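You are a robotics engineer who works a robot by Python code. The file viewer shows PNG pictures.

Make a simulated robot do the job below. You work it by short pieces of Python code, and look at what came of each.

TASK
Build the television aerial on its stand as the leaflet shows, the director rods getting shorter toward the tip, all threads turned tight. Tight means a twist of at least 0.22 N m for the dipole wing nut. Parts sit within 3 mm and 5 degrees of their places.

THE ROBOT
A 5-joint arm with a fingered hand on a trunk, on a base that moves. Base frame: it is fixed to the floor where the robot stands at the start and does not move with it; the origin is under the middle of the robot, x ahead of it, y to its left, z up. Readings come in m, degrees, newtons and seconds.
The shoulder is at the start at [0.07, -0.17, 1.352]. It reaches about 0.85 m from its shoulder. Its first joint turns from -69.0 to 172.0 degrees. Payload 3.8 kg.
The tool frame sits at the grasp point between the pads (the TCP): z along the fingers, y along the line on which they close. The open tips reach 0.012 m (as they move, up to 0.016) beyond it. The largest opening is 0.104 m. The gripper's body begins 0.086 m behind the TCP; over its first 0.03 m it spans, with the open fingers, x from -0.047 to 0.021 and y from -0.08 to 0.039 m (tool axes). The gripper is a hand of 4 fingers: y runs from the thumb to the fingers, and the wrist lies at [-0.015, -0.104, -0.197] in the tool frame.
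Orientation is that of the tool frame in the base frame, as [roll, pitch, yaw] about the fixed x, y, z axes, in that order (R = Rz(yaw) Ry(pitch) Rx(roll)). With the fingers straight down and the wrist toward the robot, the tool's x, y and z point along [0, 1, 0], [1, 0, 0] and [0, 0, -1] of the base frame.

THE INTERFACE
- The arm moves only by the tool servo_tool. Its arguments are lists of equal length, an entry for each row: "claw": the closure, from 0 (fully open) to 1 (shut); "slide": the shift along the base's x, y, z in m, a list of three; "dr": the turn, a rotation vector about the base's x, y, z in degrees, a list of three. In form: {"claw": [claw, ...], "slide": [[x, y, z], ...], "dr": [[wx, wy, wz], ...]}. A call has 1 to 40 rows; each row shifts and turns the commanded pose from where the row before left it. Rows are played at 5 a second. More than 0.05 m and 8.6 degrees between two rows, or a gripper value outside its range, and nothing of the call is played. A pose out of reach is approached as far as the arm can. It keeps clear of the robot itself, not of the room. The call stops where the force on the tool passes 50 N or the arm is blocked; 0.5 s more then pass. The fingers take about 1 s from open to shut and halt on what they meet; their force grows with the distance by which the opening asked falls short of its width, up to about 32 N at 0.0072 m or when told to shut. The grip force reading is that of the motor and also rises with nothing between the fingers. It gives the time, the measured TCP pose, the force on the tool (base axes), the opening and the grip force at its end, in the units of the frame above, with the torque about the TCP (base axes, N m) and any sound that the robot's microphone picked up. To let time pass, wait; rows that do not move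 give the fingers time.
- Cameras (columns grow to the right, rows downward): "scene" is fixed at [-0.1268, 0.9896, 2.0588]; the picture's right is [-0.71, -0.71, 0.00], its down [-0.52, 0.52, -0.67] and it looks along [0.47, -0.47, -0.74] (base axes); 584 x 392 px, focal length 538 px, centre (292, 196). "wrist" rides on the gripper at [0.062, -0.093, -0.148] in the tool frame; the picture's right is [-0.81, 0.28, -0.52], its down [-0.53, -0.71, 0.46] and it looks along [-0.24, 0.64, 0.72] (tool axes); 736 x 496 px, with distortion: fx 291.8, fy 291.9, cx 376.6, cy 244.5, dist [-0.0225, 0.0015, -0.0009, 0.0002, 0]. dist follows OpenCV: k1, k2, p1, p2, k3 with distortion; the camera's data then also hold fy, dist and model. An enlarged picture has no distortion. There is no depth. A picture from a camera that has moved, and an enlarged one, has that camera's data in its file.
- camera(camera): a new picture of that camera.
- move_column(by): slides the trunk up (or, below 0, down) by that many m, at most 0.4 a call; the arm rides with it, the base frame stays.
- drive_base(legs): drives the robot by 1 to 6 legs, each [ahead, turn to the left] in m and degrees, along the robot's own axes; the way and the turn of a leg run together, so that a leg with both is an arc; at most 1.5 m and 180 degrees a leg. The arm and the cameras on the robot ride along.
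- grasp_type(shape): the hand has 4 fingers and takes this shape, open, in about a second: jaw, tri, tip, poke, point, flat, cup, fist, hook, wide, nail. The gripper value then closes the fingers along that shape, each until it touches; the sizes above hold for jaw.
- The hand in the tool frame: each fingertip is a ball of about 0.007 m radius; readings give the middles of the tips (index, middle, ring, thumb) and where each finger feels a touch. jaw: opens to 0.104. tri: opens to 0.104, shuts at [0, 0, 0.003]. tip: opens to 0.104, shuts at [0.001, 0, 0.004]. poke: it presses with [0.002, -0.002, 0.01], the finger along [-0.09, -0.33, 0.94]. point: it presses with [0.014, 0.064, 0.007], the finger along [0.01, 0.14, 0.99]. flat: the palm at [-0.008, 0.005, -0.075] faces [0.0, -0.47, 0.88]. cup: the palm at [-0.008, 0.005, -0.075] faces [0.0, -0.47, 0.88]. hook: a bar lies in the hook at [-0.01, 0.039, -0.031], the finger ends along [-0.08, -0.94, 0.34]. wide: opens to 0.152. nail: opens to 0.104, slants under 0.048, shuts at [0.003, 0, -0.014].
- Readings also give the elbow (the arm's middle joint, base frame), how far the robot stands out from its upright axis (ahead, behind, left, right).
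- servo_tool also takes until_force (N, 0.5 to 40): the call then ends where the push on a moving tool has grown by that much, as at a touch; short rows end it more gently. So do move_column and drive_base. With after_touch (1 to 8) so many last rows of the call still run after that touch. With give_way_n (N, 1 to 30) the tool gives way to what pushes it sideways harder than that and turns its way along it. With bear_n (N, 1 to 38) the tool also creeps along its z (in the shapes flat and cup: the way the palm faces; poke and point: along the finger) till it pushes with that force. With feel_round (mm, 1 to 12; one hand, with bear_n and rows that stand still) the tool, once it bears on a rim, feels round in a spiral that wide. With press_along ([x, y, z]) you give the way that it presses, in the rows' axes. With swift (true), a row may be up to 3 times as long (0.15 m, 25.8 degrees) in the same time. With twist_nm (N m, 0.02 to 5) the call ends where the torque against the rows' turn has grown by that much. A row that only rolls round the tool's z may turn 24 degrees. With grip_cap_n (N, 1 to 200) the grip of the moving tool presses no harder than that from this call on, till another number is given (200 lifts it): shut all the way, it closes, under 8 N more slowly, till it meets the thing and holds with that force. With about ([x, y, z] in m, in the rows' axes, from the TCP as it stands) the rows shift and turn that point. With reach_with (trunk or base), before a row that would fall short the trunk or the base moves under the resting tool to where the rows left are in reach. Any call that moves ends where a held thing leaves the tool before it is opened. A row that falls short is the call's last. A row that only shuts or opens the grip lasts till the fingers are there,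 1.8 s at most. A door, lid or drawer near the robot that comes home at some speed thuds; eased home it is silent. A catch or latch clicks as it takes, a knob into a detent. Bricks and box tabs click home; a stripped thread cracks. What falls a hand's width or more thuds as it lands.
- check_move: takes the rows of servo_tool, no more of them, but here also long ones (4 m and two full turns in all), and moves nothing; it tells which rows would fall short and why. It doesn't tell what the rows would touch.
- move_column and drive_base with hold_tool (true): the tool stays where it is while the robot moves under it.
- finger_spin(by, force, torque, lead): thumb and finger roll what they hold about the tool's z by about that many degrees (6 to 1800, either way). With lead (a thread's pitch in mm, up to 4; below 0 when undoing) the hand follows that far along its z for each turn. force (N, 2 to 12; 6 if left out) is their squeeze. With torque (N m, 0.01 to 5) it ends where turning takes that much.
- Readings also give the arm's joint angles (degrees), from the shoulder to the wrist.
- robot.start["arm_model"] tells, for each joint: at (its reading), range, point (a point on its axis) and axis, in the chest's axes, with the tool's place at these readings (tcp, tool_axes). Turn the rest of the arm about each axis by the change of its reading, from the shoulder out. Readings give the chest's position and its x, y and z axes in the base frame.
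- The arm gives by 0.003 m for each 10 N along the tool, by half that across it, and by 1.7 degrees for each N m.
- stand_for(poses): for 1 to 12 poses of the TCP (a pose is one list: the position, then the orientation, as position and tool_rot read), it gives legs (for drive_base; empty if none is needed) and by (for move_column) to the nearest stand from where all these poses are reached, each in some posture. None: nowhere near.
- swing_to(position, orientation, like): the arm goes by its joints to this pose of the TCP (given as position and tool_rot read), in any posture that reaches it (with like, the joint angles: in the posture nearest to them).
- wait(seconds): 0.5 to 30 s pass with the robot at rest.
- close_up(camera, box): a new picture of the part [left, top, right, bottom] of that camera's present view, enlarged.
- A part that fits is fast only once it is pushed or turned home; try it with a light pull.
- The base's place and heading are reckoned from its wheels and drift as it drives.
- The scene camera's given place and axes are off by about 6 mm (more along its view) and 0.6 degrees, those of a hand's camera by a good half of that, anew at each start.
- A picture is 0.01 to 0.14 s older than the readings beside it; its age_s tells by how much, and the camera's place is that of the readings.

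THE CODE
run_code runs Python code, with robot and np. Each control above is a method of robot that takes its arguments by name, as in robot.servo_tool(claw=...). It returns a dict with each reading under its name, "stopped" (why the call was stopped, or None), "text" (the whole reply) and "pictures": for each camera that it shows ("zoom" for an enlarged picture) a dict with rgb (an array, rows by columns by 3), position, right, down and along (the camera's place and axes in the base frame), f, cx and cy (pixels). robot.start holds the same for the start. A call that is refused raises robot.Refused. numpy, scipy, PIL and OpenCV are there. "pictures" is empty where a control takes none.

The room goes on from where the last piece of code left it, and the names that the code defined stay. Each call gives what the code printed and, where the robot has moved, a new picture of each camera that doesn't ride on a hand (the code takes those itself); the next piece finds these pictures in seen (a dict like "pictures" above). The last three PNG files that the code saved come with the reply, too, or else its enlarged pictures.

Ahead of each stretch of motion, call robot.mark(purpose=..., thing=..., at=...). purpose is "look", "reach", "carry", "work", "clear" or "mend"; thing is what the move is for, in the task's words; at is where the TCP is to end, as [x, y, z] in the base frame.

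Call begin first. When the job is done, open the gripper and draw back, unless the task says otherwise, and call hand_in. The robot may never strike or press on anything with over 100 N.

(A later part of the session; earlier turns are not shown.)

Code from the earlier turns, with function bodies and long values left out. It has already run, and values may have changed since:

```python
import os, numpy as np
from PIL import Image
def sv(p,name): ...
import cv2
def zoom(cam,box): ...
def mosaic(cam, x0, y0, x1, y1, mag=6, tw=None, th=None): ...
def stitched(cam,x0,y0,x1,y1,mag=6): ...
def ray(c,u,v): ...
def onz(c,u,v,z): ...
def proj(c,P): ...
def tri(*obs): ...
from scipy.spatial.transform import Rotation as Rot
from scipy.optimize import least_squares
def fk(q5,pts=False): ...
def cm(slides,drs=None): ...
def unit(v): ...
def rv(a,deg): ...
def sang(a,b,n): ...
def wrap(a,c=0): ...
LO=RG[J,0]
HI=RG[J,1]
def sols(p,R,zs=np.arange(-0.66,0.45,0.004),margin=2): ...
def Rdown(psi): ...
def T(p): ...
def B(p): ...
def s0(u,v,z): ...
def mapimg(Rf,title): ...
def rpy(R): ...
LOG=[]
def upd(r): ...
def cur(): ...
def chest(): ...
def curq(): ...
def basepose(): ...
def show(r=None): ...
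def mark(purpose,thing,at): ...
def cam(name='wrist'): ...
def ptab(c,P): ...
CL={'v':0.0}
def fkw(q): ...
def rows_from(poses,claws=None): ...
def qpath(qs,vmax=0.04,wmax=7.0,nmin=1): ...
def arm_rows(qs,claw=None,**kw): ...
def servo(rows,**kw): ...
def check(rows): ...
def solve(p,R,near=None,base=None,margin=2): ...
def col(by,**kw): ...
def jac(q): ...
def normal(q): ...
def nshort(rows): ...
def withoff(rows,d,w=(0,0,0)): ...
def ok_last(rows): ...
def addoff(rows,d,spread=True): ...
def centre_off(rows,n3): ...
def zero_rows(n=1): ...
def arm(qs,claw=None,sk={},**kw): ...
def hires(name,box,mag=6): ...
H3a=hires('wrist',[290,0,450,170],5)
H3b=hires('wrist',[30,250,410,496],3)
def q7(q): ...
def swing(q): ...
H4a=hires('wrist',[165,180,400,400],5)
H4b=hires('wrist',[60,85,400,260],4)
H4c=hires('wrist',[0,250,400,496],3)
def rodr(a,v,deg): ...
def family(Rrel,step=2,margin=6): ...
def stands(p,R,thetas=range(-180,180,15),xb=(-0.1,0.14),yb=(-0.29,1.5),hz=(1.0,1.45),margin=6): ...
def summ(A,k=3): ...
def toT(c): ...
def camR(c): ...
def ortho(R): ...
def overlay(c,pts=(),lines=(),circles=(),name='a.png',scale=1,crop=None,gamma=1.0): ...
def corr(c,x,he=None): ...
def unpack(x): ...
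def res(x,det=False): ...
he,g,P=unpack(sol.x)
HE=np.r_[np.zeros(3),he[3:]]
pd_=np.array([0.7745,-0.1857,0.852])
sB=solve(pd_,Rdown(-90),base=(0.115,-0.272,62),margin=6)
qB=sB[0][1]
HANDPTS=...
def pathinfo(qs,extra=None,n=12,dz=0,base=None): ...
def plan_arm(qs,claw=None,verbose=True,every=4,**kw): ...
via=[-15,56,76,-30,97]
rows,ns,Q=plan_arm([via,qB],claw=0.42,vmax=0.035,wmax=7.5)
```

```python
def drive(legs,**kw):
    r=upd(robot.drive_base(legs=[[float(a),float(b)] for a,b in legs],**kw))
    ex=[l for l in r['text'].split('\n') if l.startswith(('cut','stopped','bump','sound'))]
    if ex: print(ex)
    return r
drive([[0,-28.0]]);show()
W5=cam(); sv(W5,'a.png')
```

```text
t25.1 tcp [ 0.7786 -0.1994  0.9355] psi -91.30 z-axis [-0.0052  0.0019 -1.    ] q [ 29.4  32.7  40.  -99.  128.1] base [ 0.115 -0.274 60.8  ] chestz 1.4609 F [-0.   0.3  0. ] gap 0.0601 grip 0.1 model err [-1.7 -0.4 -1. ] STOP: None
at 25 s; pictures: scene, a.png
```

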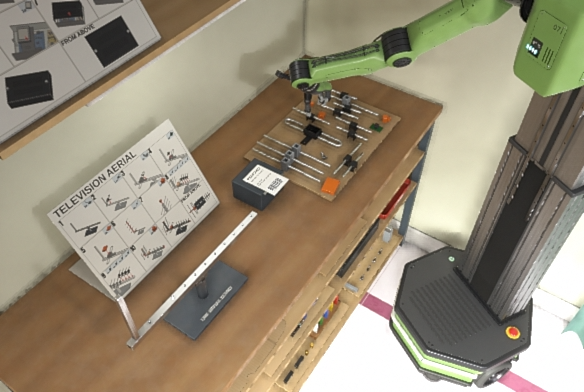

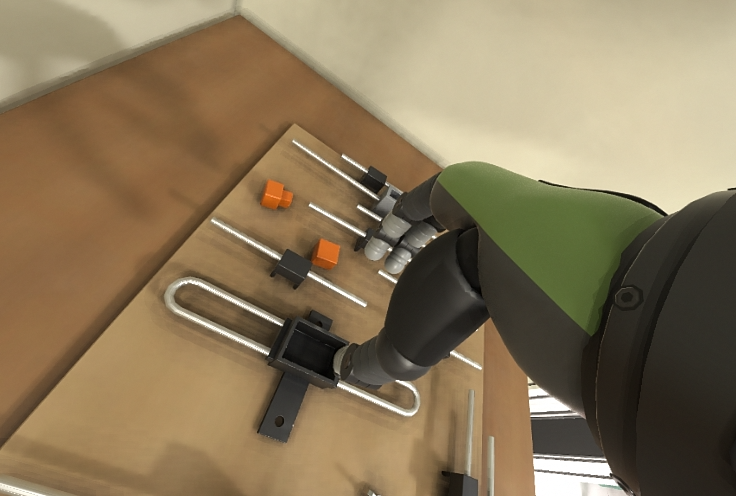

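```python
from scipy.ndimage import map_coordinates, gaussian_filter
CT=np.array([0.062,-0.093,-0.148]);CR=Rot.from_rotvec(np.radians([-33.41,48.22,142.47])).as_matrix()
def fixcam(c):
    """apply hand-eye correction; tool pose taken from the camera's own pose"""
    if c['name']!='wrist' or 'tool' in c: return c
    R=ortho(camR(c));Rt=R@CR.T;pt=c['position']-Rt@CT
    d=corr(c,np.zeros(6),HE);d['tool']=(pt,Rt);return d
def wcam(box,mag=5): return fixcam(hires('wrist',box,mag))
class Model:
    def __init__(s): s.E=[];s.C=[];s.O=[]
    def box(s,x,y,z,occ=True,edges=True,skip=''):
        if occ: s.O.append(np.array([x,y,z],float).T)
        if edges:
            for k,zz in enumerate(z):
                if 'bt'[k] not in skip: s.rect(x,y,zz)
            if 'v' not in skip:
                for a in x:
                    for b in y: s.line((a,b,z[0]),(a,b,z[1]))
        return s
    def rect(s,x,y,z):
        for a in x: s.line((a,y[0],z),(a,y[1],z))
        for b in y: s.line((x[0],b,z),(x[1],b,z))
        return s
    def line(s,a,b): s.E.append((np.array(a,float),np.array(b,float),True));return s
    def circle(s,c,r,n=20,ax=2):
        e1,e2=np.eye(3)[(ax+1)%3],np.eye(3)[(ax+2)%3]
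        P=[np.array(c)+r*(np.cos(t)*e1+np.sin(t)*e2) for t in np.linspace(0,2*np.pi,n+1)]
        for a,b in zip(P[:-1],P[1:]): s.E.append((a,b,False))
        return s
    def cyl(s,a,b,r): s.C.append((np.array(a,float),np.array(b,float),r));return s
    def segs(s,eye):
        L=list(s.E)
        for a,b,r in s.C:
            t=unit(b-a);v=eye-a;v=v-t*(v@t);d=np.linalg.norm(v);v/=d;w=np.cross(t,v)
            for sg in(1,-1):
                o=r*(v*r/d+sg*w*np.sqrt(1-(r/d)**2));L.append((a+o,b+o,True))
        return L
def hit_boxes(O,P,eye,eps=0.25):
    hid=np.zeros(len(P),bool);d=eye-P
    with np.errstate(divide='ignore',invalid='ignore'):
        for lo,hi in O:
            t0=(lo+eps-P)/d;t1=(hi-eps-P)/d
            tn=np.minimum(t0,t1).max(1);tf=np.maximum(t0,t1).min(1);hid|=(tn<tf)&(tf>0)&(tn<1)
    return hid
def hit_caps(caps,P,eye):
    hid=np.zeros(len(P),bool)
    d=eye-P;L=np.linalg.norm(d,axis=1);d=d/L[:,None]
    for a,b,r in caps:
        for s in np.linspace(0,1,max(2,int(np.linalg.norm(b-a)/r*2.5))):
            c=a+(b-a)*s-P;t=np.sum(c*d,1);hid|=(t>r*0.5)&(t<L)&(np.linalg.norm(c-t[:,None]*d,axis=1)<r)
    return hid
def handcaps(c):
    if c.get('reading') is None: return []
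    p,R=c['tool'] if 'tool' in c else c['tcp'];t=np.array(c['reading']['fingertips']);L=[]
    for k,x in enumerate((0.012,-0.01,-0.03)):
        if t[k][2]<-0.03: continue
        m=t[k]+[0,0.45*(0.065-t[k][1])*0.5,-0.022];L+=[(t[k],m,0.0095),(m,np.array([x,0.045,-0.06]),0.012)]
    th=t[3];m=th+[0,-0.010,-0.014];L+=[(th,m,0.011),(m,np.array([0,-0.035+0.25*th[1],-0.045]),0.0135),(np.array([0,-0.035+0.25*th[1],-0.045]),np.array([0,-0.03,-0.085]),0.02)]
    return [(p+R@a,p+R@b,r) for a,b,r in L]
def pose6(v):  # mm, deg -> (p in m,R)
    return np.array(v[:3])/1000,Rot.from_euler('xyz',v[3:6],degrees=True).as_matrix()
def samples(c,M,pose,ds=1.2,others=(),hand=True,fixed=None):
    p,R=pose;eye=R.T@(c['position']-p)*1000;L=M.segs(eye)
    if fixed is None:
        idx=[];ss=[]
        for i,(a,b,trim) in enumerate(L):
            l=np.linalg.norm(b-a);n=max(1,min(int(l/ds),40));m=min(0.8/l,0.3) if trim else 0
            s=m+(1-2*m)*(np.arange(n)+0.5)/n;idx+=[i]*n;ss+=list(s)
        idx=np.array(idx);ss=np.array(ss)
    else: idx,ss=fixed
    A=np.array([l[0] for l in L])[idx];Bq=np.array([l[1] for l in L])[idx];P=A+(Bq-A)*ss[:,None]
    Pw=p+P@R.T/1000;uv=proj(c,Pw)
    if fixed is not None: return uv
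    t=unit(proj(c,Pw+unit(Bq-A)@R.T*1e-4)-uv);n=np.stack([-t[:,1],t[:,0]],1)
    ok=~hit_boxes(M.O,P,eye)
    caps=[(a,b,r) for a,b,r in M.C];ok&=~hit_caps([(a,b,r*0.9) for a,b,r in caps],P,eye)
    for M2,(p2,R2) in others:
        P2=(Pw-p2)@R2*1000;e2=R2.T@(c['position']-p2)*1000;ok&=~hit_boxes(M2.O,P2,e2,eps=-0.5 if False else 0.05);ok&=~hit_caps([(a,b,r*1.15) for a,b,r in M2.C],P2,e2)
    if hand: ok&=~hit_caps(handcaps(c),Pw,c['position'])
    H,W=c['rgb'].shape[:2];ok&=(uv[:,0]>6)&(uv[:,0]<W-7)&(uv[:,1]>6)&(uv[:,1]<H-7)&((Pw-c['position'])@c['along']>0.03)
    return (idx[ok],ss[ok]),uv[ok],t[ok],n[ok]
def gimg(c):
    if 'g' not in c: c['g']=np.stack([gaussian_filter(np.log(c['rgb'][...,k].astype(np.float32)+25),0.9) for k in range(3)])
    return c['g']
def search(c,uv,t,n,rng):
    g=gimg(c);s=np.arange(-rng-1,rng+1.01,0.5);prof=0
    for k in (-3,-1,1,3):
        X=uv[:,None]+n[:,None]*s[None,:,None]+t[:,None]*k
        prof=prof+np.stack([map_coordinates(g[ch],[X[...,1],X[...,0]],order=1,mode='nearest') for ch in range(3)])/4
    gr=np.linalg.norm(prof[...,2:]-prof[...,:-2],axis=0);s=s[1:-1]
    pk=np.zeros_like(gr);pk[:,1:-1]=np.where((gr[:,1:-1]>=gr[:,:-2])&(gr[:,1:-1]>=gr[:,2:]),gr[:,1:-1],0)
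    j=(np.sqrt(pk)*np.exp(-0.5*(s/(rng*0.8))**2)).argmax(1).clip(1,len(s)-2);i=np.arange(len(uv))
    a,b,d=gr[i,j-1],gr[i,j],gr[i,j+1];off=s[j]+0.5*np.clip(0.5*(a-d)/np.minimum(a-2*b+d,-1e-9),-1,1)
    return off,np.clip((pk[i,j]-0.012)/0.06,0,1)
def fit(views,x0,sig,rngs=(14,9,6,4,3,3),coarse=0,xp=None):
    """views(x)-> list of (cam,Model,pose,others); x0 start; sig prior sigmas (0 = fixed)"""
    x0=np.array(x0,float);sig=np.array(sig,float);fr=sig>0;x=x0.copy();xp=x0 if xp is None else np.array(xp,float)
    for rng in rngs:
        D=[]
        for c,M,pose,oth in views(x):
            key,uv,t,n=samples(c,M,pose,others=oth)
            if len(uv)==0: D.append(None);continue
            off,w=search(c,uv,t,n,rng);D.append((key,uv+n*off[:,None],n,np.sqrt(w)))
        def rs(y,raw=False):
            xx=x.copy();xx[fr]=y;r=[]
            for (c,M,pose,oth),d in zip(views(xx),D):
                if d is None: continue
                e=np.sum((samples(c,M,pose,fixed=d[0])-d[1])*d[2],1)
                r.append(e[d[3]>0.5] if raw else e*d[3])
            r=np.concatenate(r)
            if raw: return r
            sc=max(rng/4,1.0);r=np.sign(r)*np.sqrt(np.log1p((r/sc)**2))*0.35
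            return np.r_[r,(y-xp[fr])/sig[fr]]
        s=least_squares(rs,x[fr],x_scale=np.minimum(sig[fr],1),diff_step=None,max_nfev=12);x[fr]=s.x
    e=rs(x[fr],True);sd=np.zeros(len(x));sd[fr]=np.sqrt(np.diag(np.linalg.inv(s.jac.T@s.jac)))
    return x,sd,'n %d inl %.2f med %.2fpx'%(len(e),np.mean(np.abs(e)<1.5),np.median(np.abs(e)))
def draw(c,items,name='a.png',gamma=0.7,maxw=900,crop=None):
    im=(255*(c['rgb']/255.)**gamma).astype(np.uint8);allp=[]
    for k,(M,pose,oth) in enumerate(items):
        key,uv,t,n=samples(c,M,pose,others=oth,ds=1.5);allp.append(uv)
        for u in uv: cv2.circle(im,tuple(int(round(v*16)) for v in u),20,[(0,255,0),(255,0,255),(0,200,255),(255,0,0)][k%4],-1,cv2.LINE_AA,4)
    if crop is not None: x0,y0,x1,y1=[int(max(v,0)) for v in crop];im=im[y0:y1,x0:x1]
    if im.shape[1]>maxw: im=cv2.resize(im,None,fx=maxw/im.shape[1],fy=maxw/im.shape[1],interpolation=cv2.INTER_AREA)
    if name: Image.fromarray(im).save(name)
    return im
def m_dip(d=(25,17.5,25,3,5,10,59,38,49.5,28.5,12,12,3,3.2)):
    bx,by,h,wl,tt,tw,yl,ys,hl,hs,ry,rz,rr,hr=d;M=Model()
    # local frame as on the aerial: long tab toward -y
    M.box((-bx,bx),(-by,by),(0,h));M.O=[];M.rect((-bx+wl,bx-wl),(-by+wl,by-wl),h)
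    M.box((-bx,bx),(-by,by),(0,h),edges=False)
    M.box((-tw,tw),(-yl,-by),(0,tt));M.box((-tw,tw),(by,ys),(0,tt))
    M.circle((0,-hl,tt),hr);M.circle((0,hs,tt),hr)
    for sx in(1,-1):
        M.box(sorted((sx*bx,sx*(bx+4.5))),(-by,by),(rz-5,rz+5),edges=False)
        for sy in(1,-1): M.cyl((sx*(bx+6),sy*ry,rz),(sx*98,sy*ry,rz),rr)
    return M
H4a=fixcam(H4a);H4b=fixcam(H4b);H4c=fixcam(H4c);H3a=fixcam(H3a);H3b=fixcam(H3b)
H5=wcam([155,165,430,450],4)
d0=[25,17.5,25,3,5,10,59,38,49.5,28.5,12,12,3,3.2]
ims=[draw(c,[(m_dip(d0),pose6([774.5,-185.7,832,0,0,180.4]),())],name=None,maxw=750) for c in (H4a,H5)]
Image.fromarray(ims[0]).save('a.png');Image.fromarray(ims[1]).save('b.png')
```

```text
at 25 s; pictures: a.png, b.png
```

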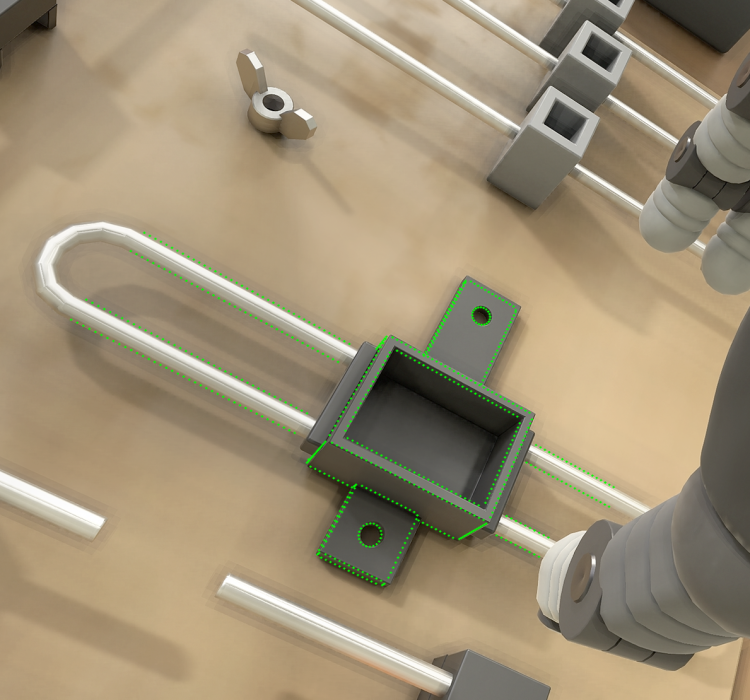

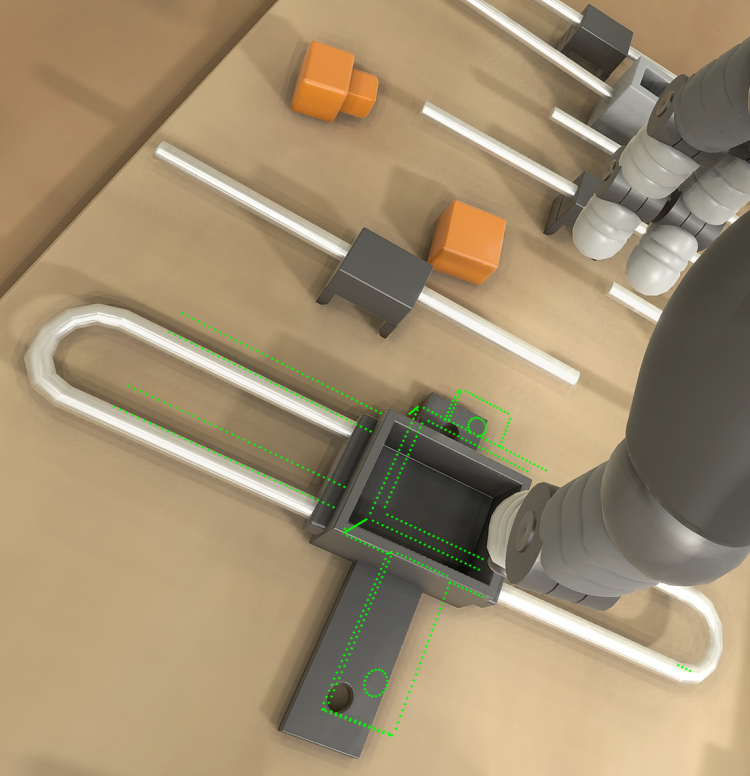

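```python
k=H5['rgb'].shape[1]/750
h1=onz(H5,341*k,697*k,0.837);b1=onz(H5,389*k,410*k,0.857);b2=onz(H5,331*k,527*k,0.857);print(h1,b1,b2)
def vw(x):
    M=m_dip(x[8:]);return [(H4a,M,pose6([*x[:3],0,0,x[3]]),()),(H5,M,pose6([*x[4:7],0,0,x[7]]),())]
x,sd,info=fit(vw,[774.5,-185.7,832,180.4,h1[0]*1000+0.5,h1[1]*1000-49.5,832,180.4]+d0,[3,3,0,2,3,3,1,2]+[1]*14,rngs=(12,9,6,4,3))
print(x,sd,info)
ims=[draw(c,[(M,p,o)],name=None,maxw=750) for c,M,p,o in vw(x)]
Image.fromarray(ims[1]).save('b.png');print(H5['tool'])
```

```text
[ 0.7815 -0.1303  0.837 ] [ 0.8072 -0.1975  0.857 ] [ 0.8073 -0.1622  0.857 ]
[ 774.8492 -185.7561  832.      180.6432  782.4249 -179.937   832.5976  180.593    24.7177   17.8092   25.9838    2.7125    5.0067   10.8077   60.493
   37.7087   49.8373   27.8679   11.9708   13.1307    2.408     3.4415] [0.055  0.1079 0.     0.0395 0.1139 0.1339 0.376  0.0405 0.0555 0.0502 0.2602 0.0556 0.2822 0.0474 0.1218 0.1007 0.1502 0.1534 0.0357 0.2784 0.0306 0.0723] n 1506 inl 0.95 med 0.46px
(array([ 0.7803, -0.1982,  0.9352]), array([[ 0.9998, -0.0222, -0.0022],
       [-0.0222, -0.9998,  0.0001],
       [-0.0022, -0.    , -1.    ]]))
at 25 s; pictures: b.png
```

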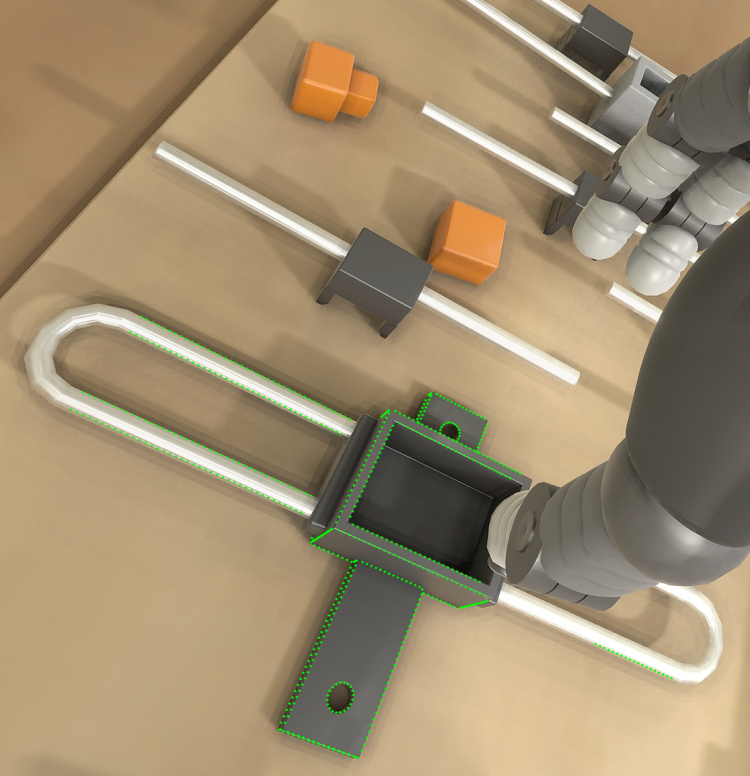

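```python
DIP=(24.8,17.85,26,2.7,5,10.85,60.7,37.85,50,28,12,13.1,2.42,3.45);MD=m_dip(DIP)
def meanR(Rs): return ortho(sum(Rs))
def fine_rows(dxy,dR=np.eye(3),claw=None,step=0.012,nmin=2):
    """relative move in x,y and orientation; z follows the arm's reachable set. returns rows, dz"""
    q0=curq();p0,R0=fkw(q0);pt=p0+np.r_[dxy[0],dxy[1],0];Rt=dR@R0
    def rs(q):
        p,R=fkw(q);return np.r_[(p-pt)[:2]*1000,np.degrees(Rot.from_matrix(R@Rt.T).as_rotvec())*5]
    s=least_squares(rs,q0,bounds=(LO-1,HI+1))
    if np.abs(s.fun).max()>0.05: raise Exception('no solution %s %s'%(s.fun,s.x))
    Q=qpath([q0,s.x],vmax=step,wmax=3,nmin=nmin);n=len(Q)-1
    rows=rows_from([fkw(q) for q in Q],None if claw is None else np.linspace(CL['v'],claw,n+1)[1:])
    return rows,fkw(s.x)[0][2]-p0[2],s.x
def align(c,p,R,claw=None,dry=False,**kw):
    """move so that the tool (as seen from picture c) gets to x,y of p and to R; returns the height still to go"""
    pt,Rt=c['tool'];Rm=meanR([Rt,cur()[1],fkw(curq())[1]])
    dR=R@Rt.T;w=Rot.from_matrix(dR).as_rotvec();w[:2]=Rot.from_matrix(R@Rm.T).as_rotvec()[:2]
    rows,dz,q=fine_rows((p-pt)[:2],Rot.from_rotvec(w).as_matrix(),claw,**kw)
    print('align d',((p-pt)*1000).round(1),'rot',np.degrees(w).round(2),'dz %.1f'%(dz*1000),'q',q.round(0),'rows',len(rows['claw']),check(rows)[:150])
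    if dry: return rows,dz
    r=servo(rows)
    if 'out of reach' in r['text']: print([l for l in r['text'].split('\n') if 'out of reach' in l])
    return p[2]-pt[2]-dz
tgt=np.array([0.7824,-0.1799,0.832+0.021])
togo=align(H5,tgt,Rdown(-89.4),claw=0.48);show()
col(togo+0.015);show()
H6=wcam([150,150,460,450],4)
x,sd,info=fit(lambda x:[(H6,MD,pose6(x),())],[782.4,-179.9,832,0,0,180.6],[3,3,2,.3,.3,2],rngs=(20,14,9,6,4,3));print(x,sd,info,H6['tool'][0])
draw(H6,[(MD,pose6(x),())],maxw=800);
```

```text
align d [  2.1  18.3 -82.2] rot [-0.02 -0.24  1.87] dz 39.8 q [  29.   34.   50. -107.  126.] rows 5 every row is in reach
t26.4 tcp [ 0.7807 -0.1795  0.9749] psi -89.30 z-axis [-0.0035  0.0017 -1.    ] q [  28.8   33.4   49.6 -107.   126.2] base [ 0.115 -0.274 60.8  ] chestz 1.4609 F [-0.2 -0.7 -0.2] gap 0.0543 grip 0.3 model err [-1.6 -0.8 -1.7] STOP: None
t28.2 tcp [ 0.7793 -0.1801  0.8676] psi -89.40 z-axis [-0.0035  0.0017 -1.    ] q [  28.8   33.4   49.4 -106.9  126.2] base [ 0.115 -0.274 60.8  ] chestz 1.3556 F [-0.5  0.4  0.1] gap 0.0543 grip 0.1 model err [ 0.9 -1.5 -0.3] STOP: None
[ 781.3605 -179.9457  830.5976    0.0343   -0.0061  180.0709] [0.3304 0.5901 1.0589 0.271  0.2858 0.2014] n 102 inl 0.54 med 1.34px [ 0.7819 -0.1796  0.8687]
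at 28 s; pictures: scene, a.png
```

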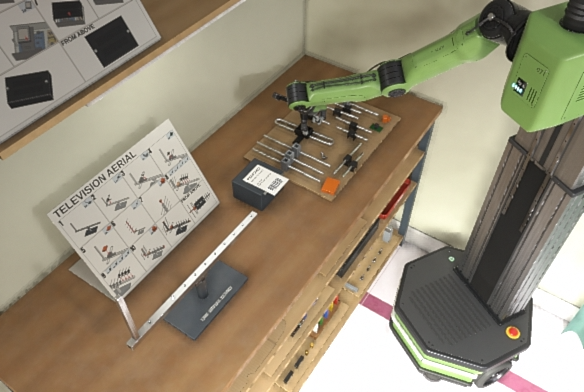

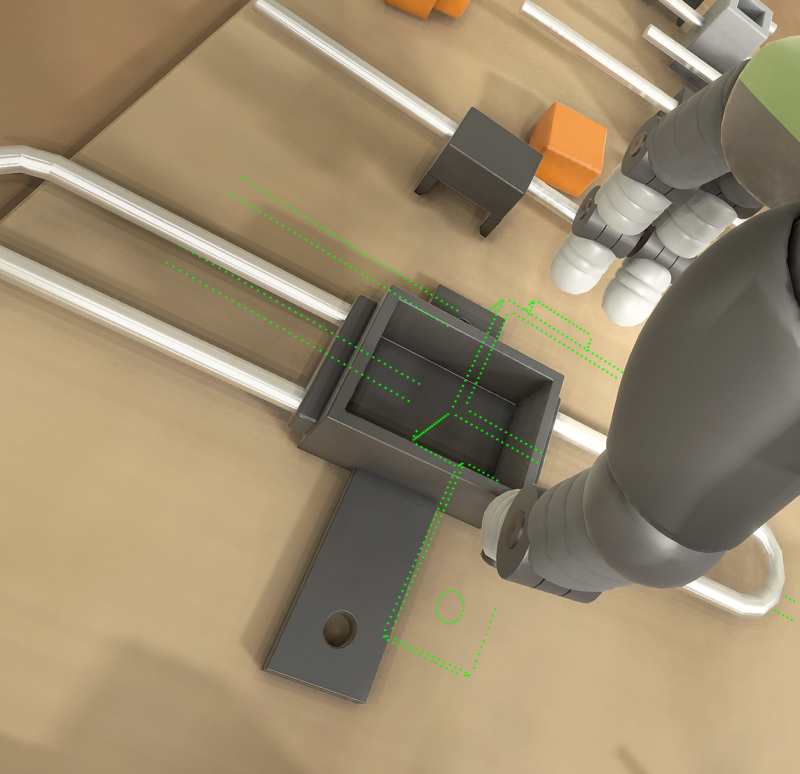

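```python
k5=H5['rgb'].shape[1]/750;k6=H6['rgb'].shape[1]/800
for n,a,b,z in [('hole',(341,697),(340,630),.837),('box',(389,410),(393,286),.858),('Dc',(367,228),(472,107),.860),('cap',(455,201),(556,102),.85),('Dc rod',(160,149),(259,3),.855)]:
    print(n,onz(H5,a[0]*k5,a[1]*k5,z),onz(H6,b[0]*k6,b[1]*k6,z))
W6=cam();print(W6['age_s'],T(W6['position']),H6['position'],H5['position'])
for r in LOG[-4:]: print({k:r[k] for k in('clock','position','tool_rot','chest position','chest axes','robot x, y, heading','joint angles')})
SS=hires('scene',[270,90,367,155],6);sv(SS,'a.png')
```

```text
hole [ 0.7815 -0.1303  0.837 ] [ 0.803  -0.1159  0.837 ]
box [ 0.8074 -0.1971  0.858 ] [ 0.8326 -0.1821  0.858 ]
Dc [ 0.8399 -0.2459  0.86  ] [ 0.8402 -0.2463  0.86  ]
cap [ 0.8181 -0.2808  0.85  ] [ 0.8175 -0.282   0.85  ]
Dc rod [ 0.9026 -0.2369  0.855 ] [ 0.9022 -0.2372  0.855 ]
0.073 [ 0.8435 -0.0861  1.0166] [ 0.8435 -0.0861  1.0166] [ 0.8447 -0.1066  1.0831]
{'clock': 23.2, 'position': [0.6264, 0.2329, 0.9344], 'tool_rot': [-179.9, 0.3, 38.4], 'chest position': [0.1642, -0.2472, 1.4609], 'chest axes': [[-0.1837, 0.983, -0.0001], [-0.983, -0.1837, 0.0001], [0.0, 0.0001, 1.0]], 'robot x, y, heading': [0.1633, -0.2455, 101.1], 'joint angles': [29.5, 32.7, 0.0, 39.8, 0.0, -98.9, 128.2]}
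{'clock': 25.1, 'position': [0.8021, -0.0514, 0.9355], 'tool_rot': [-179.9, 0.3, 9.4], 'chest position': [0.1642, -0.2467, 1.4609], 'chest axes': [[0.3174, 0.9483, -0.0004], [-0.9483, 0.3174, -0.0001], [0.0001, 0.0004, 1.0]], 'robot x, y, heading': [0.164, -0.2477, 71.5], 'joint angles': [29.4, 32.7, 0.0, 40.0, 0.0, -99.0, 128.1]}
{'clock': 26.4, 'position': [0.8004, -0.0314, 0.9749], 'tool_rot': [-179.9, 0.2, 11.4], 'chest position': [0.1644, -0.2473, 1.4609], 'chest axes': [[0.3166, 0.9485, 0.0], [-0.9485, 0.3166, 0.0002], [0.0002, -0.0001, 1.0]], 'robot x, y, heading': [0.164, -0.2477, 71.5], 'joint angles': [28.8, 33.4, 0.0, 49.6, 0.0, -107.0, 126.2]}
{'clock': 28.2, 'position': [0.7992, -0.0323, 0.8676], 'tool_rot': [-179.9, 0.2, 11.3], 'chest position': [0.1656, -0.2477, 1.3556], 'chest axes': [[0.3167, 0.9485, 0.0002], [-0.9485, 0.3167, 0.0], [-0.0001, -0.0002, 1.0]], 'robot x, y, heading': [0.164, -0.2477, 71.5], 'joint angles': [28.8, 33.4, 0.0, 49.4, 0.0, -106.9, 126.2]}
at 28 s; pictures: a.png
```

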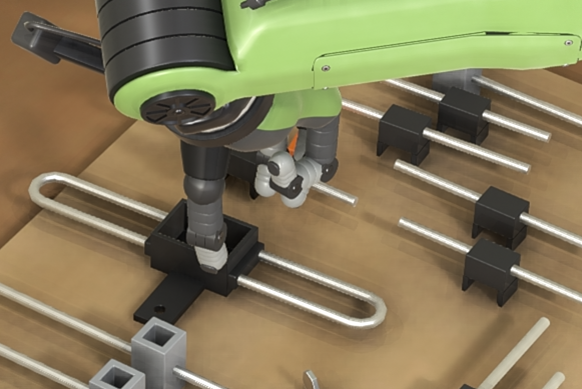

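```python
x,sd,info=fit(lambda x:[(H6,MD,pose6(x),())],[806.5,-165.5,832,0,0,184],[3,3,2,.3,.3,2],rngs=(20,14,9,6,4,3));print(x,sd,info,H6['tool'][0])
draw(H6,[(MD,pose6(x),())],maxw=600);xd=x
rows,dz=align(H6,np.array([x[0]/1000,x[1]/1000,0.853]),Rdown(x[5]-270),dry=True);print(np.cumsum(T(rows['slide']),0)*1000)
print(LOG[-1])
```

```text
[ 806.9687 -165.7484  833.2148   -0.1378    0.2508  184.0825] [0.0694 0.0715 0.1424 0.1141 0.1465 0.0673] n 686 inl 0.94 med 0.43px [ 0.7819 -0.1796  0.8687]
Traceback (most recent call last):
  File "code39", line 3, in <module>
    rows,dz=align(H6,np.array([x[0]/1000,x[1]/1000,0.853]),Rdown(x[5]-270),dry=True);print(np.cumsum(T(rows['slide']),0)*1000)
            ~~~~~^^^^^^^^^^^^^^^^^^^^^^^^^^^^^^^^^^^^^^^^^^^^^^^^^^^^^^^^^^^^^^^^^^^
  File "code37", line 17, in align
    rows,dz,q=fine_rows((p-pt)[:2],Rot.from_rotvec(w).as_matrix(),claw,**kw)
              ~~~~~~~~~^^^^^^^^^^^^^^^^^^^^^^^^^^^^^^^^^^^^^^^^^^^^^^^^^^^^^
  File "code37", line 9, in fine_rows
    if np.abs(s.fun).max()>0.05: raise Exception('no solution %s %s'%(s.fun,s.x))
                                 ^^^^^^^^^^^^^^^^^^^^^^^^^^^^^^^^^^^^^^^^^^^^^^^^
Exception: no solution [-1.2012 -2.2591  4.2835  0.1573  0.0144] [  31.9577   37.3553   58.2125 -116.      119.298 ]
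at 28 s; pictures: a.png
```

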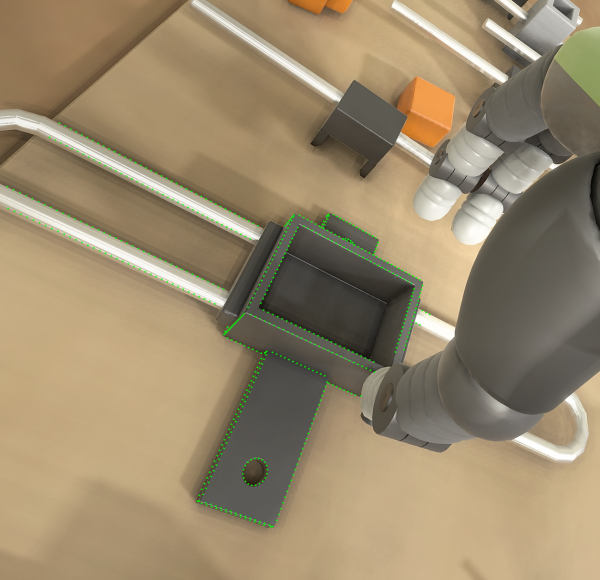

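```python
def after(legs,b=None):
    if b is None: c,C=chest();b=[c[0],c[1],np.degrees(np.arctan2(C[1,0],C[0,0]))]
    x,y,th=b
    for a,t in legs:
        t0=np.radians(th);t1=np.radians(th+t)
        if abs(t)<1e-6: x+=a*np.cos(t0);y+=a*np.sin(t0)
        else: rho=a/np.radians(t);x+=rho*(np.sin(t1)-np.sin(t0));y-=rho*(np.cos(t1)-np.cos(t0))
        th+=t
    return np.array([x,y,th])
pd_=np.array([xd[0]/1000,xd[1]/1000,0.854])
for a in (0.03,0.045,0.06):
    for t in (-2,0,2):
        b=after([[a,t]]);print(a,t,b,[(round(h,3),q.round(0)) for h,q,E in solve(pd_,Rdown(xd[5]-270),base=b)])
```

```text
0.03 -2 [ 0.1318 -0.2482 58.8361] []
0.03 0 [ 0.1314 -0.2479 60.8361] [(np.float64(1.338), array([  28.,   35.,   50., -105.,  123.]))]
0.03 2 [ 0.1309 -0.2477 62.8361] [(np.float64(1.376), array([ 29.,  35.,  40., -96., 124.]))]
0.045 -2 [ 0.1393 -0.2352 58.8361] [(np.float64(1.328), array([  26.,   34.,   57., -109.,  122.]))]
0.045 0 [ 0.1387 -0.2348 60.8361] [(np.float64(1.374), array([ 26.,  34.,  46., -99., 124.]))]
0.045 2 [ 0.138  -0.2345 62.8361] [(np.float64(1.403), array([ 28.,  34.,  35., -91., 125.]))]
0.06 -2 [ 0.1469 -0.2223 58.8361] [(np.float64(1.368), array([  24.,   33.,   52., -103.,  124.]))]
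0.06 0 [ 0.146  -0.2217 60.8361] [(np.float64(1.403), array([ 25.,  33.,  41., -94., 125.]))]
0.06 2 [ 0.145  -0.2212 62.8361] [(np.float64(1.426), array([ 27.,  33.,  31., -87., 126.]))]
at 28 s; pictures: none, as the robot has not moved
```

```python
mark('mend','dipole',pd_)
col(0.025);drive([[0.045,0]]);show()
def gridinit(c,M,x,rx=12,step=2,yaws=(0,),others=()):
    """coarse search of x,y(,yaw) by edge strength"""
    g=gimg(c)
    if 'gx' not in c:
        gs=np.stack([gaussian_filter(a,2.0) for a in g]);c['gy'],c['gx']=np.gradient(gs,axis=(1,2))
    key,uv,t,n=samples(c,M,pose6(x),others=others,ds=2.5);best=(-1,None)
    for yw in yaws:
        for dx in np.arange(-rx,rx+.1,step):
            for dy in np.arange(-rx,rx+.1,step):
                y=np.array(x,float)+[dx,dy,0,0,0,yw];u=samples(c,M,pose6(y),fixed=key).round().astype(int)
                u[:,0]=u[:,0].clip(0,g.shape[2]-1);u[:,1]=u[:,1].clip(0,g.shape[1]-1)
                s=np.linalg.norm(c['gx'][:,u[:,1],u[:,0]]*n[:,0]+c['gy'][:,u[:,1],u[:,0]]*n[:,1],axis=0);s=np.minimum(s,0.06).mean()
                if s>best[0]: best=(s,y)
    return best[1]
def locate(c,M,x,sig=(3,3,2,.3,.3,3),rx=10,step=1,yaws=(0,),others=(),rngs=(9,6,4,3,3)):
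    if rx: x=gridinit(c,M,x,rx,step,yaws,others)
    x,sd,info=fit(lambda x:[(c,M,pose6(x),others)],x,sig,rngs=rngs);print('fit',x.round(2),'sd',sd.round(2),info);return x
H6=wcam([150,150,460,450],4)
xd=locate(H6,MD,xd);print(H6['tool'][0])
draw(H6,[(MD,pose6(xd),())],maxw=600);
rows,dz=align(H6,np.array([xd[0]/1000,xd[1]/1000,0.853]),Rdown(xd[5]-270),dry=True);print(np.cumsum(T(rows['slide']),0)*1000)
```

```text
t30.8 tcp [ 0.8003 -0.1427  0.893 ] psi -89.30 z-axis [ 0.0017  0.0018 -1.    ] q [  28.4   33.5   50.7 -107.8  126.4] base [ 0.141 -0.234 60.5  ] chestz 1.3768 F [-1.  -0.  -0.1] gap 0.0543 grip 0.1 model err [ 1.1  0.9 -0.6] STOP: None
fit [ 806.42 -165.74  833.6    -0.13    0.42  184.06] sd [0.11 0.14 0.22 0.16 0.17 0.1 ] n 639 inl 0.98 med 0.44px
[ 0.8032 -0.14    0.8933]
align d [  3.2 -25.7 -40.3] rot [-0.01  0.08  3.42] dz -40.6 q [ 26.  34.  45. -99. 124.] rows 5 every row is in reach
[[  0.7245  -3.6687  -6.3107]
 [  1.6377  -9.2358 -15.5237]
 [  2.4344 -15.6192 -25.5943]
 [  2.9606 -21.5795 -34.5653]
 [  3.2135 -25.7275 -40.5811]]
at 31 s; pictures: scene, a.png
```

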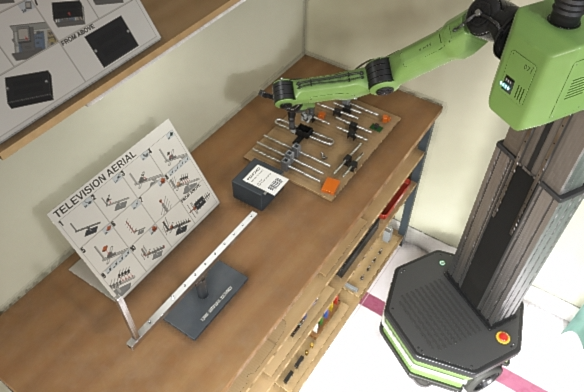

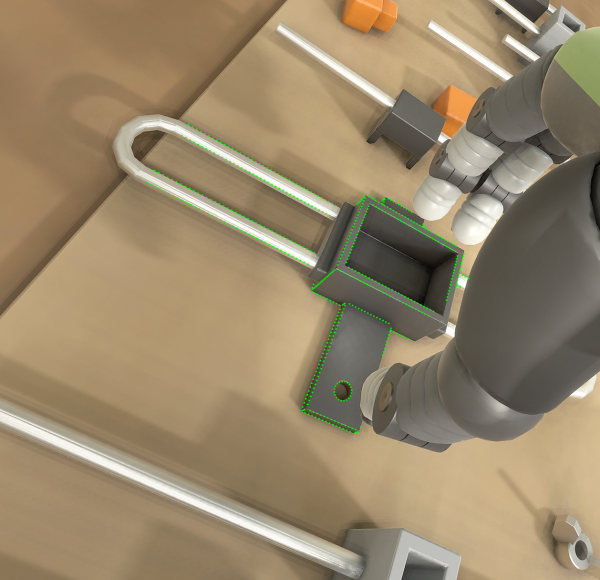

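```python
mark('reach','dipole',pd_)
rows,dz=align(H6,np.array([xd[0]/1000,xd[1]/1000,0.853]),Rdown(xd[5]-270),dry=True)
rows['claw']=[0.40,0.38,0.38,0.42,0.48]
r=servo(rows,until_force=5);show()
H7=wcam([150,150,460,450],4)
xd=locate(H7,MD,xd,rx=6);print(H7['tool'][0])
draw(H7,[(MD,pose6(xd),())],maxw=600);
```

```text
align d [  3.2 -25.7 -40.3] rot [-0.01  0.08  3.42] dz -40.6 q [ 26.  34.  45. -99. 124.] rows 5 every row is in reach
t33.2 tcp [ 0.8058 -0.1663  0.8504] psi -86.20 z-axis [-0.0034 -0.002  -1.    ] q [ 26.2  33.5  44.7 -98.5 124.5] base [ 0.141 -0.234 60.5  ] chestz 1.3768 F [0.2 0.2 0.3] gap 0.0521 grip 0.1 model err [-1.   0.7  0.7] STOP: None
fit [ 807.36 -165.49  833.08   -0.14    0.45  184.06] sd [0.12 0.09 0.17 0.17 0.2  0.12] n 485 inl 0.92 med 0.48px
[ 0.8069 -0.1649  0.851 ]
at 33 s; pictures: scene, a.png
```

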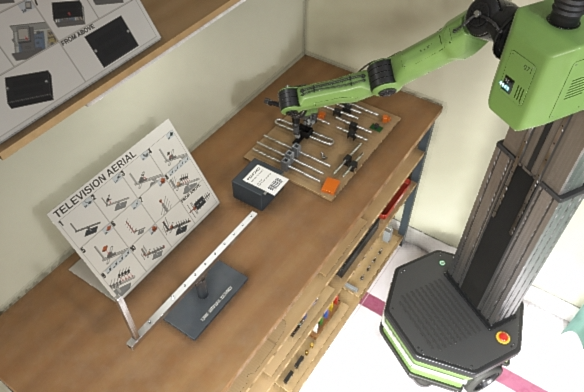

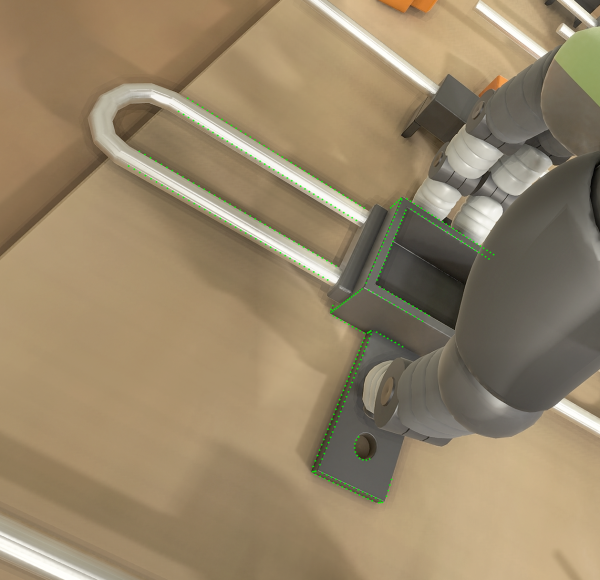

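```python
def grip(claw,n=1,**kw):
    rows=zero_rows(n);rows['claw']=[float(claw)]*n;return servo(rows,**kw)
r=grip(1.0,grip_cap_n=16);show();print(r['text'][r['text'].find('finger_gap'):r['text'].find('joint angles')])
mark('carry','dipole',[0.66,0.644,0.96])
r=col(0.10);show();print(r['fingertips'])
H8=wcam([120,150,520,470],4)
def held_guess(c,rel):
    p,R=c['tool'];return np.r_[(p+R@rel[0])*1000,Rot.from_matrix(R@rel[1]).as_euler('xyz',degrees=True)]
def relto(c,x):
    p,R=c['tool'];P_,R_=pose6(x);return R.T@(P_-p),R.T@R_
rel=relto(H7,xd)
xh=locate(H8,MD,held_guess(H8,rel),sig=(3,3,3,3,3,3),rx=4,rngs=(14,9,6,4,3,3));rel2=relto(H8,xh);print(rel[0]*1000,rel2[0]*1000,Rot.from_matrix(rel2[1]@rel[1].T).as_rotvec(degrees=True))
draw(H8,[(MD,pose6(xh),())],maxw=700);
```

```text
t34.9 tcp [ 0.8057 -0.1665  0.8505] psi -86.20 z-axis [-0.0033 -0.0037 -1.    ] q [ 26.2  33.5  44.7 -98.5 124.5] base [ 0.141 -0.234 60.5  ] chestz 1.3768 F [-0.   0.3 -0.7] gap 0.032 grip 15.9 model err [-0.8  0.9  0.6] STOP: None
finger_gap: 0.032
gripper_force: 15.9
shape: tri
fingertips: [[0.0079, 0.0225, 0.0035], [-0.009, 0.0214, 0.0027], [-0.0249, -0.0072, -0.0608], [0.0005, -0.0233, 0.0022]]
touch: [[0.0083, 0.0176, 0.004], [-0.0086, 0.018, 0.003], -, [-0.0005, -0.0182, 0.0028]]

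t36.6 tcp [ 0.8043 -0.1658  0.95  ] psi -86.20 z-axis [-0.0033 -0.0037 -1.    ] q [ 26.2  33.4  44.6 -98.4 124.5] base [ 0.141 -0.234 60.5  ] chestz 1.4763 F [-0.4 -0.  -0.7] gap 0.0306 grip 15.7 model err [-0.2 -0.3 -0.6] STOP: None
[[0.0079, 0.0225, 0.0035], [-0.0089, 0.0216, 0.0045], [-0.025, -0.0048, -0.0647], [-0.0004, -0.0244, 0.0021]]
fit [ 806.64 -162.44  932.27   -0.63    1.38 -175.95] sd [0.14 0.1  0.17 0.18 0.26 0.14] n 518 inl 0.87 med 0.40px
[ 0.4484  0.6288 17.9125] [ 0.3079 -4.0937 18.0004] [ 0.4677  1.047  -0.0679]
at 37 s; pictures: scene, a.png
```

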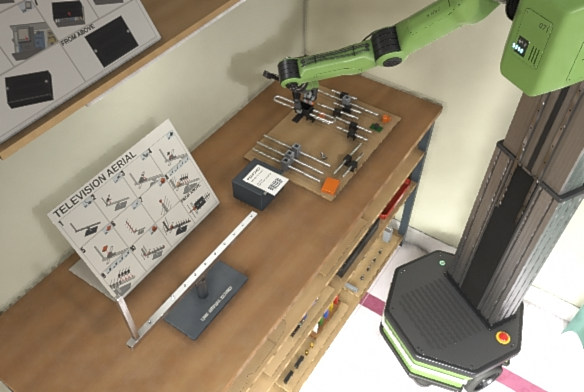

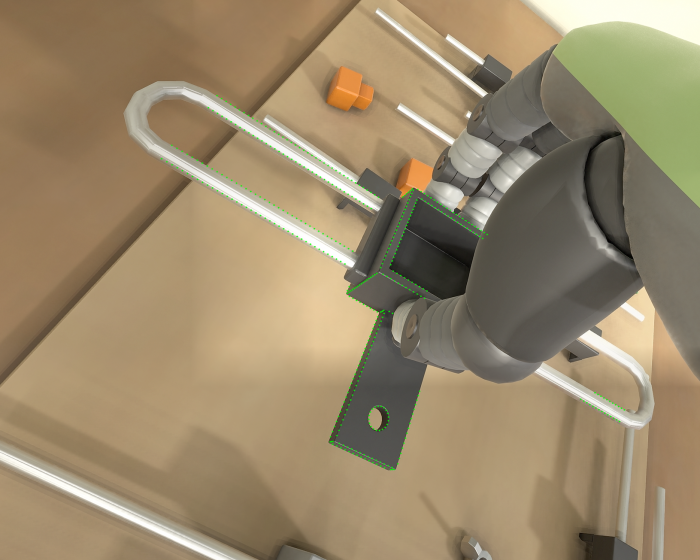

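```python
print(LOG[-1].get('touch'))
qA=solve([0.66,0.644,0.96],Rdown(90),base=(0.12,0.27,90),near=np.array([-53,90,80,10,90]));print(qA)
DIPPTS=np.array([[0.118,0.015,0.01],[-0.118,0.015,0.01],[0.118,-0.015,0.01],[-0.118,-0.015,0.01],[0,-0.065,0.02],[0,0.04,0.02]])
qA=qA[0][1]
for b in ((0.14,0.1,90),):
    pathinfo([curq(),[-13,60,88,-48,110],qA],extra=DIPPTS,n=13,base=b)
print()
pathinfo([curq(),[-13,60,88,-48,110],qA],extra=DIPPTS,n=13)
```

```text
[[0.0077, 0.0168, 0.004], [-0.0092, 0.0168, 0.0039], None, [0.0001, -0.0189, 0.0034]]
[(1.3959953207242959, array([-53.0001,  92.3202,  86.5894,   3.4296,  92.3206]), array([ 0.0987, -0.5086, -0.0153]))]
q[ 26.  33.  45. -98. 124.] tcp [0.688 0.484 0.95 ] tilt 0 psi -57 handmin 0.939 part z 0.930 maxX 0.795
q[ 20.  38.  51. -90. 122.] tcp [0.738 0.484 0.961] tilt 8 psi -49 handmin 0.950 part z 0.935 maxX 0.837
q[ 14.  42.  58. -82. 120.] tcp [0.777 0.491 0.981] tilt 15 psi -39 handmin 0.970 part z 0.941 maxX 0.862
q[  8.  46.  65. -74. 118.] tcp [0.802 0.503 1.008] tilt 21 psi -28 handmin 0.994 part z 0.956 maxX 0.867
q[  1.  50.  72. -66. 115.] tcp [0.809 0.521 1.036] tilt 26 psi -17 handmin 1.020 part z 0.977 maxX 0.852
q[ -5.  54.  79. -58. 113.] tcp [0.798 0.542 1.062] tilt 29 psi -4 handmin 1.043 part z 0.999 maxX 0.842
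q[-11.  59.  86. -50. 111.] tcp [0.768 0.561 1.083] tilt 30 psi 10 handmin 1.061 part z 1.020 maxX 0.817
q[-18.  64.  88. -42. 108.] tcp [0.759 0.557 1.087] tilt 28 psi 24 handmin 1.063 part z 1.032 maxX 0.830
q[-25.  70.  88. -33. 105.] tcp [0.757 0.545 1.084] tilt 24 psi 37 handmin 1.058 part z 1.042 maxX 0.846
q[-32.  75.  87. -24. 102.] tcp [0.747 0.532 1.077] tilt 19 psi 51 handmin 1.053 part z 1.038 maxX 0.851
q[-39.  81.  87. -15.  99.] tcp [0.73  0.517 1.067] tilt 14 psi 65 handmin 1.046 part z 1.033 maxX 0.844
q[-46.  87.  87.  -6.  95.] tcp [0.707 0.498 1.055] tilt 7 psi 78 handmin 1.038 part z 1.027 maxX 0.826
q[-53.  92.  87.   3.  92.] tcp [0.68  0.474 1.04 ] tilt nan psi 90 handmin 1.029 part z 1.020 maxX 0.798

q[ 26.  33.  45. -98. 124.] tcp [ 0.804 -0.166  0.949] tilt 0 psi -86 handmin 0.938 part z 0.929 maxX 0.923
q[ 20.  38.  51. -90. 122.] tcp [ 0.848 -0.19   0.96 ] tilt 8 psi -78 handmin 0.949 part z 0.935 maxX 0.967
q[ 14.  42.  58. -82. 120.] tcp [ 0.886 -0.204  0.981] tilt 15 psi -68 handmin 0.969 part z 0.941 maxX 0.999
q[  8.  46.  65. -74. 118.] tcp [ 0.913 -0.205  1.007] tilt 21 psi -58 handmin 0.994 part z 0.956 maxX 1.016
q[  1.  50.  72. -66. 115.] tcp [ 0.929 -0.193  1.036] tilt 26 psi -46 handmin 1.019 part z 0.976 maxX 1.015
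q[ -5.  54.  79. -58. 113.] tcp [ 0.929 -0.169  1.062] tilt 29 psi -33 handmin 1.042 part z 0.999 maxX 0.993
q[-11.  59.  86. -50. 111.] tcp [ 0.912 -0.138  1.082] tilt 30 psi -19 handmin 1.061 part z 1.019 maxX 0.956
q[-18.  64.  88. -42. 108.] tcp [ 0.902 -0.137  1.086] tilt 28 psi -5 handmin 1.062 part z 1.032 maxX 0.947
q[-25.  70.  88. -33. 105.] tcp [ 0.895 -0.146  1.083] tilt 24 psi 8 handmin 1.058 part z 1.042 maxX 0.938
q[-32.  75.  87. -24. 102.] tcp [ 0.88  -0.152  1.077] tilt 19 psi 22 handmin 1.053 part z 1.038 maxX 0.943
q[-39.  81.  87. -15.  99.] tcp [ 0.857 -0.157  1.067] tilt 14 psi 36 handmin 1.046 part z 1.032 maxX 0.941
q[-46.  87.  87.  -6.  95.] tcp [ 0.828 -0.163  1.054] tilt 7 psi 48 handmin 1.038 part z 1.026 maxX 0.927
q[-53.  92.  87.   3.  92.] tcp [ 0.793 -0.171  1.04 ] tilt nan psi 61 handmin 1.029 part z 1.020 maxX 0.903
at 37 s; pictures: none, as the robot has not moved
```

```python
DEL=np.array([-0.0018,0.003,0.0035]);HE[:3]=CR.T@DEL
for via in ([-13,60,75,-46,109],[-13,52,85,-46,109],[-13,45,92,-46,109]):
    print(via);pathinfo([curq(),via,qA],extra=DIPPTS,n=7)
```

```text
[-13, 60, 75, -46, 109]
q[ 26.  33.  45. -98. 124.] tcp [ 0.804 -0.166  0.949] tilt 0 psi -86 handmin 0.938 part z 0.929 maxX 0.923
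q[ 13.  42.  54. -81. 119.] tcp [ 0.882 -0.229  0.967] tilt 13 psi -70 handmin 0.954 part z 0.931 maxX 0.998
q[  1.  51.  64. -64. 114.] tcp [ 0.935 -0.247  1.01 ] tilt 22 psi -49 handmin 0.992 part z 0.959 maxX 1.028
q[-12.  59.  74. -47. 109.] tcp [ 0.945 -0.219  1.051] tilt 26 psi -23 handmin 1.028 part z 1.000 maxX 0.996
q[-26.  70.  79. -30. 104.] tcp [ 0.933 -0.207  1.073] tilt 22 psi 5 handmin 1.047 part z 1.031 maxX 0.977
q[-39.  81.  83. -14.  98.] tcp [ 0.883 -0.183  1.067] tilt 14 psi 34 handmin 1.046 part z 1.032 maxX 0.963
q[-53.  92.  87.   3.  92.] tcp [ 0.793 -0.171  1.04 ] tilt nan psi 61 handmin 1.029 part z 1.020 maxX 0.903
[-13, 52, 85, -46, 109]
q[ 26.  33.  45. -98. 124.] tcp [ 0.804 -0.166  0.949] tilt 0 psi -86 handmin 0.938 part z 0.929 maxX 0.923
q[ 13.  39.  58. -81. 119.] tcp [ 0.867 -0.191  0.958] tilt 13 psi -67 handmin 0.947 part z 0.922 maxX 0.981
q[  1.  46.  71. -64. 114.] tcp [ 0.895 -0.179  0.988] tilt 23 psi -44 handmin 0.975 part z 0.933 maxX 0.983
q[-12.  52.  84. -47. 109.] tcp [ 0.87  -0.134  1.018] tilt 28 psi -18 handmin 1.001 part z 0.955 maxX 0.913
q[-26.  65.  86. -30. 104.] tcp [ 0.874 -0.163  1.041] tilt 22 psi 7 handmin 1.019 part z 0.998 maxX 0.917
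q[-39.  79.  86. -13.  98.] tcp [ 0.85  -0.171  1.05 ] tilt 13 psi 34 handmin 1.030 part z 1.017 maxX 0.931
q[-53.  92.  87.   3.  92.] tcp [ 0.793 -0.171  1.04 ] tilt nan psi 61 handmin 1.029 part z 1.020 maxX 0.903
[-13, 45, 92, -46, 109]
q[ 26.  33.  45. -98. 124.] tcp [ 0.804 -0.166  0.949] tilt 0 psi -86 handmin 0.938 part z 0.929 maxX 0.923
q[ 13.  37.  60. -81. 119.] tcp [ 0.852 -0.162  0.951] tilt 14 psi -65 handmin 0.938 part z 0.912 maxX 0.965
q[  0.  41.  76. -64. 114.] tcp [ 0.857 -0.127  0.973] tilt 25 psi -40 handmin 0.962 part z 0.914 maxX 0.942
q[-13.  45.  91. -47. 109.] tcp [ 0.804 -0.073  1.005] tilt 33 psi -14 handmin 0.993 part z 0.932 maxX 0.846
q[-26.  60.  90. -30. 104.] tcp [ 0.827 -0.134  1.023] tilt 24 psi 7 handmin 1.003 part z 0.969 maxX 0.869
q[-40.  76.  88. -13.  98.] tcp [ 0.825 -0.163  1.039] tilt 13 psi 34 handmin 1.019 part z 1.007 maxX 0.906
q[-53.  92.  87.   3.  92.] tcp [ 0.793 -0.171  1.04 ] tilt nan psi 61 handmin 1.029 part z 1.020 maxX 0.903
at 37 s; pictures: none, as the robot has not moved
```

```python
def arm(qs,claw=None,sk={},**kw):
    for vm in (0.035,0.03,0.04):
        k=dict(vmax=vm,wmax=7.5);k.update(kw)
        rows,ns,Q=plan_arm(qs,claw=claw,**k)
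        if ns==0: break
    else: raise Exception('short: '+check(rows))
    r=servo(rows,**sk)
    bad=[l for l in r['text'].split('\n') if 'out of reach' in l]
    if bad or r['stopped']: print(bad,r['stopped']);return False
    return True
ok=arm([[-13,52,85,-46,109],qA]);show()
if ok:
    drive([[0,30],[0.47,0]]);show()
    W9=cam();sv(W9,'a.png')
```

```text
rows 25 centre [(0.0, 6.9), (0.0, 8.8), (0.4, 11.1), (0.0, 11.8), (1.7, 10.1), (0.4, 3.2), (-0.8, 2.4)] short 0
t42.1 tcp [ 0.7952 -0.1702  1.0411] psi 61.10 z-axis [-0.0007  0.0024 -1.    ] q [-52.9  92.3  86.1   4.2  92.1] base [ 0.141 -0.234 60.5  ] chestz 1.4763 F [ 0.1  0.4 -0.8] gap 0.0311 grip 16.2 model err [-1.2 -0.9 -0.1] STOP: None
t46.1 tcp [0.667  0.5962 1.0404] psi 91.90 z-axis [-0.0017 -0.0018 -1.    ] q [-53.   92.4  86.    4.3  92.2] base [ 0.131  0.205 91.4  ] chestz 1.4759 F [-1.  -1.1  0.2] gap 0.031 grip 15.6 model err [ 0.4  0.6 -0.7] STOP: None
at 46 s; pictures: scene, a.png
```

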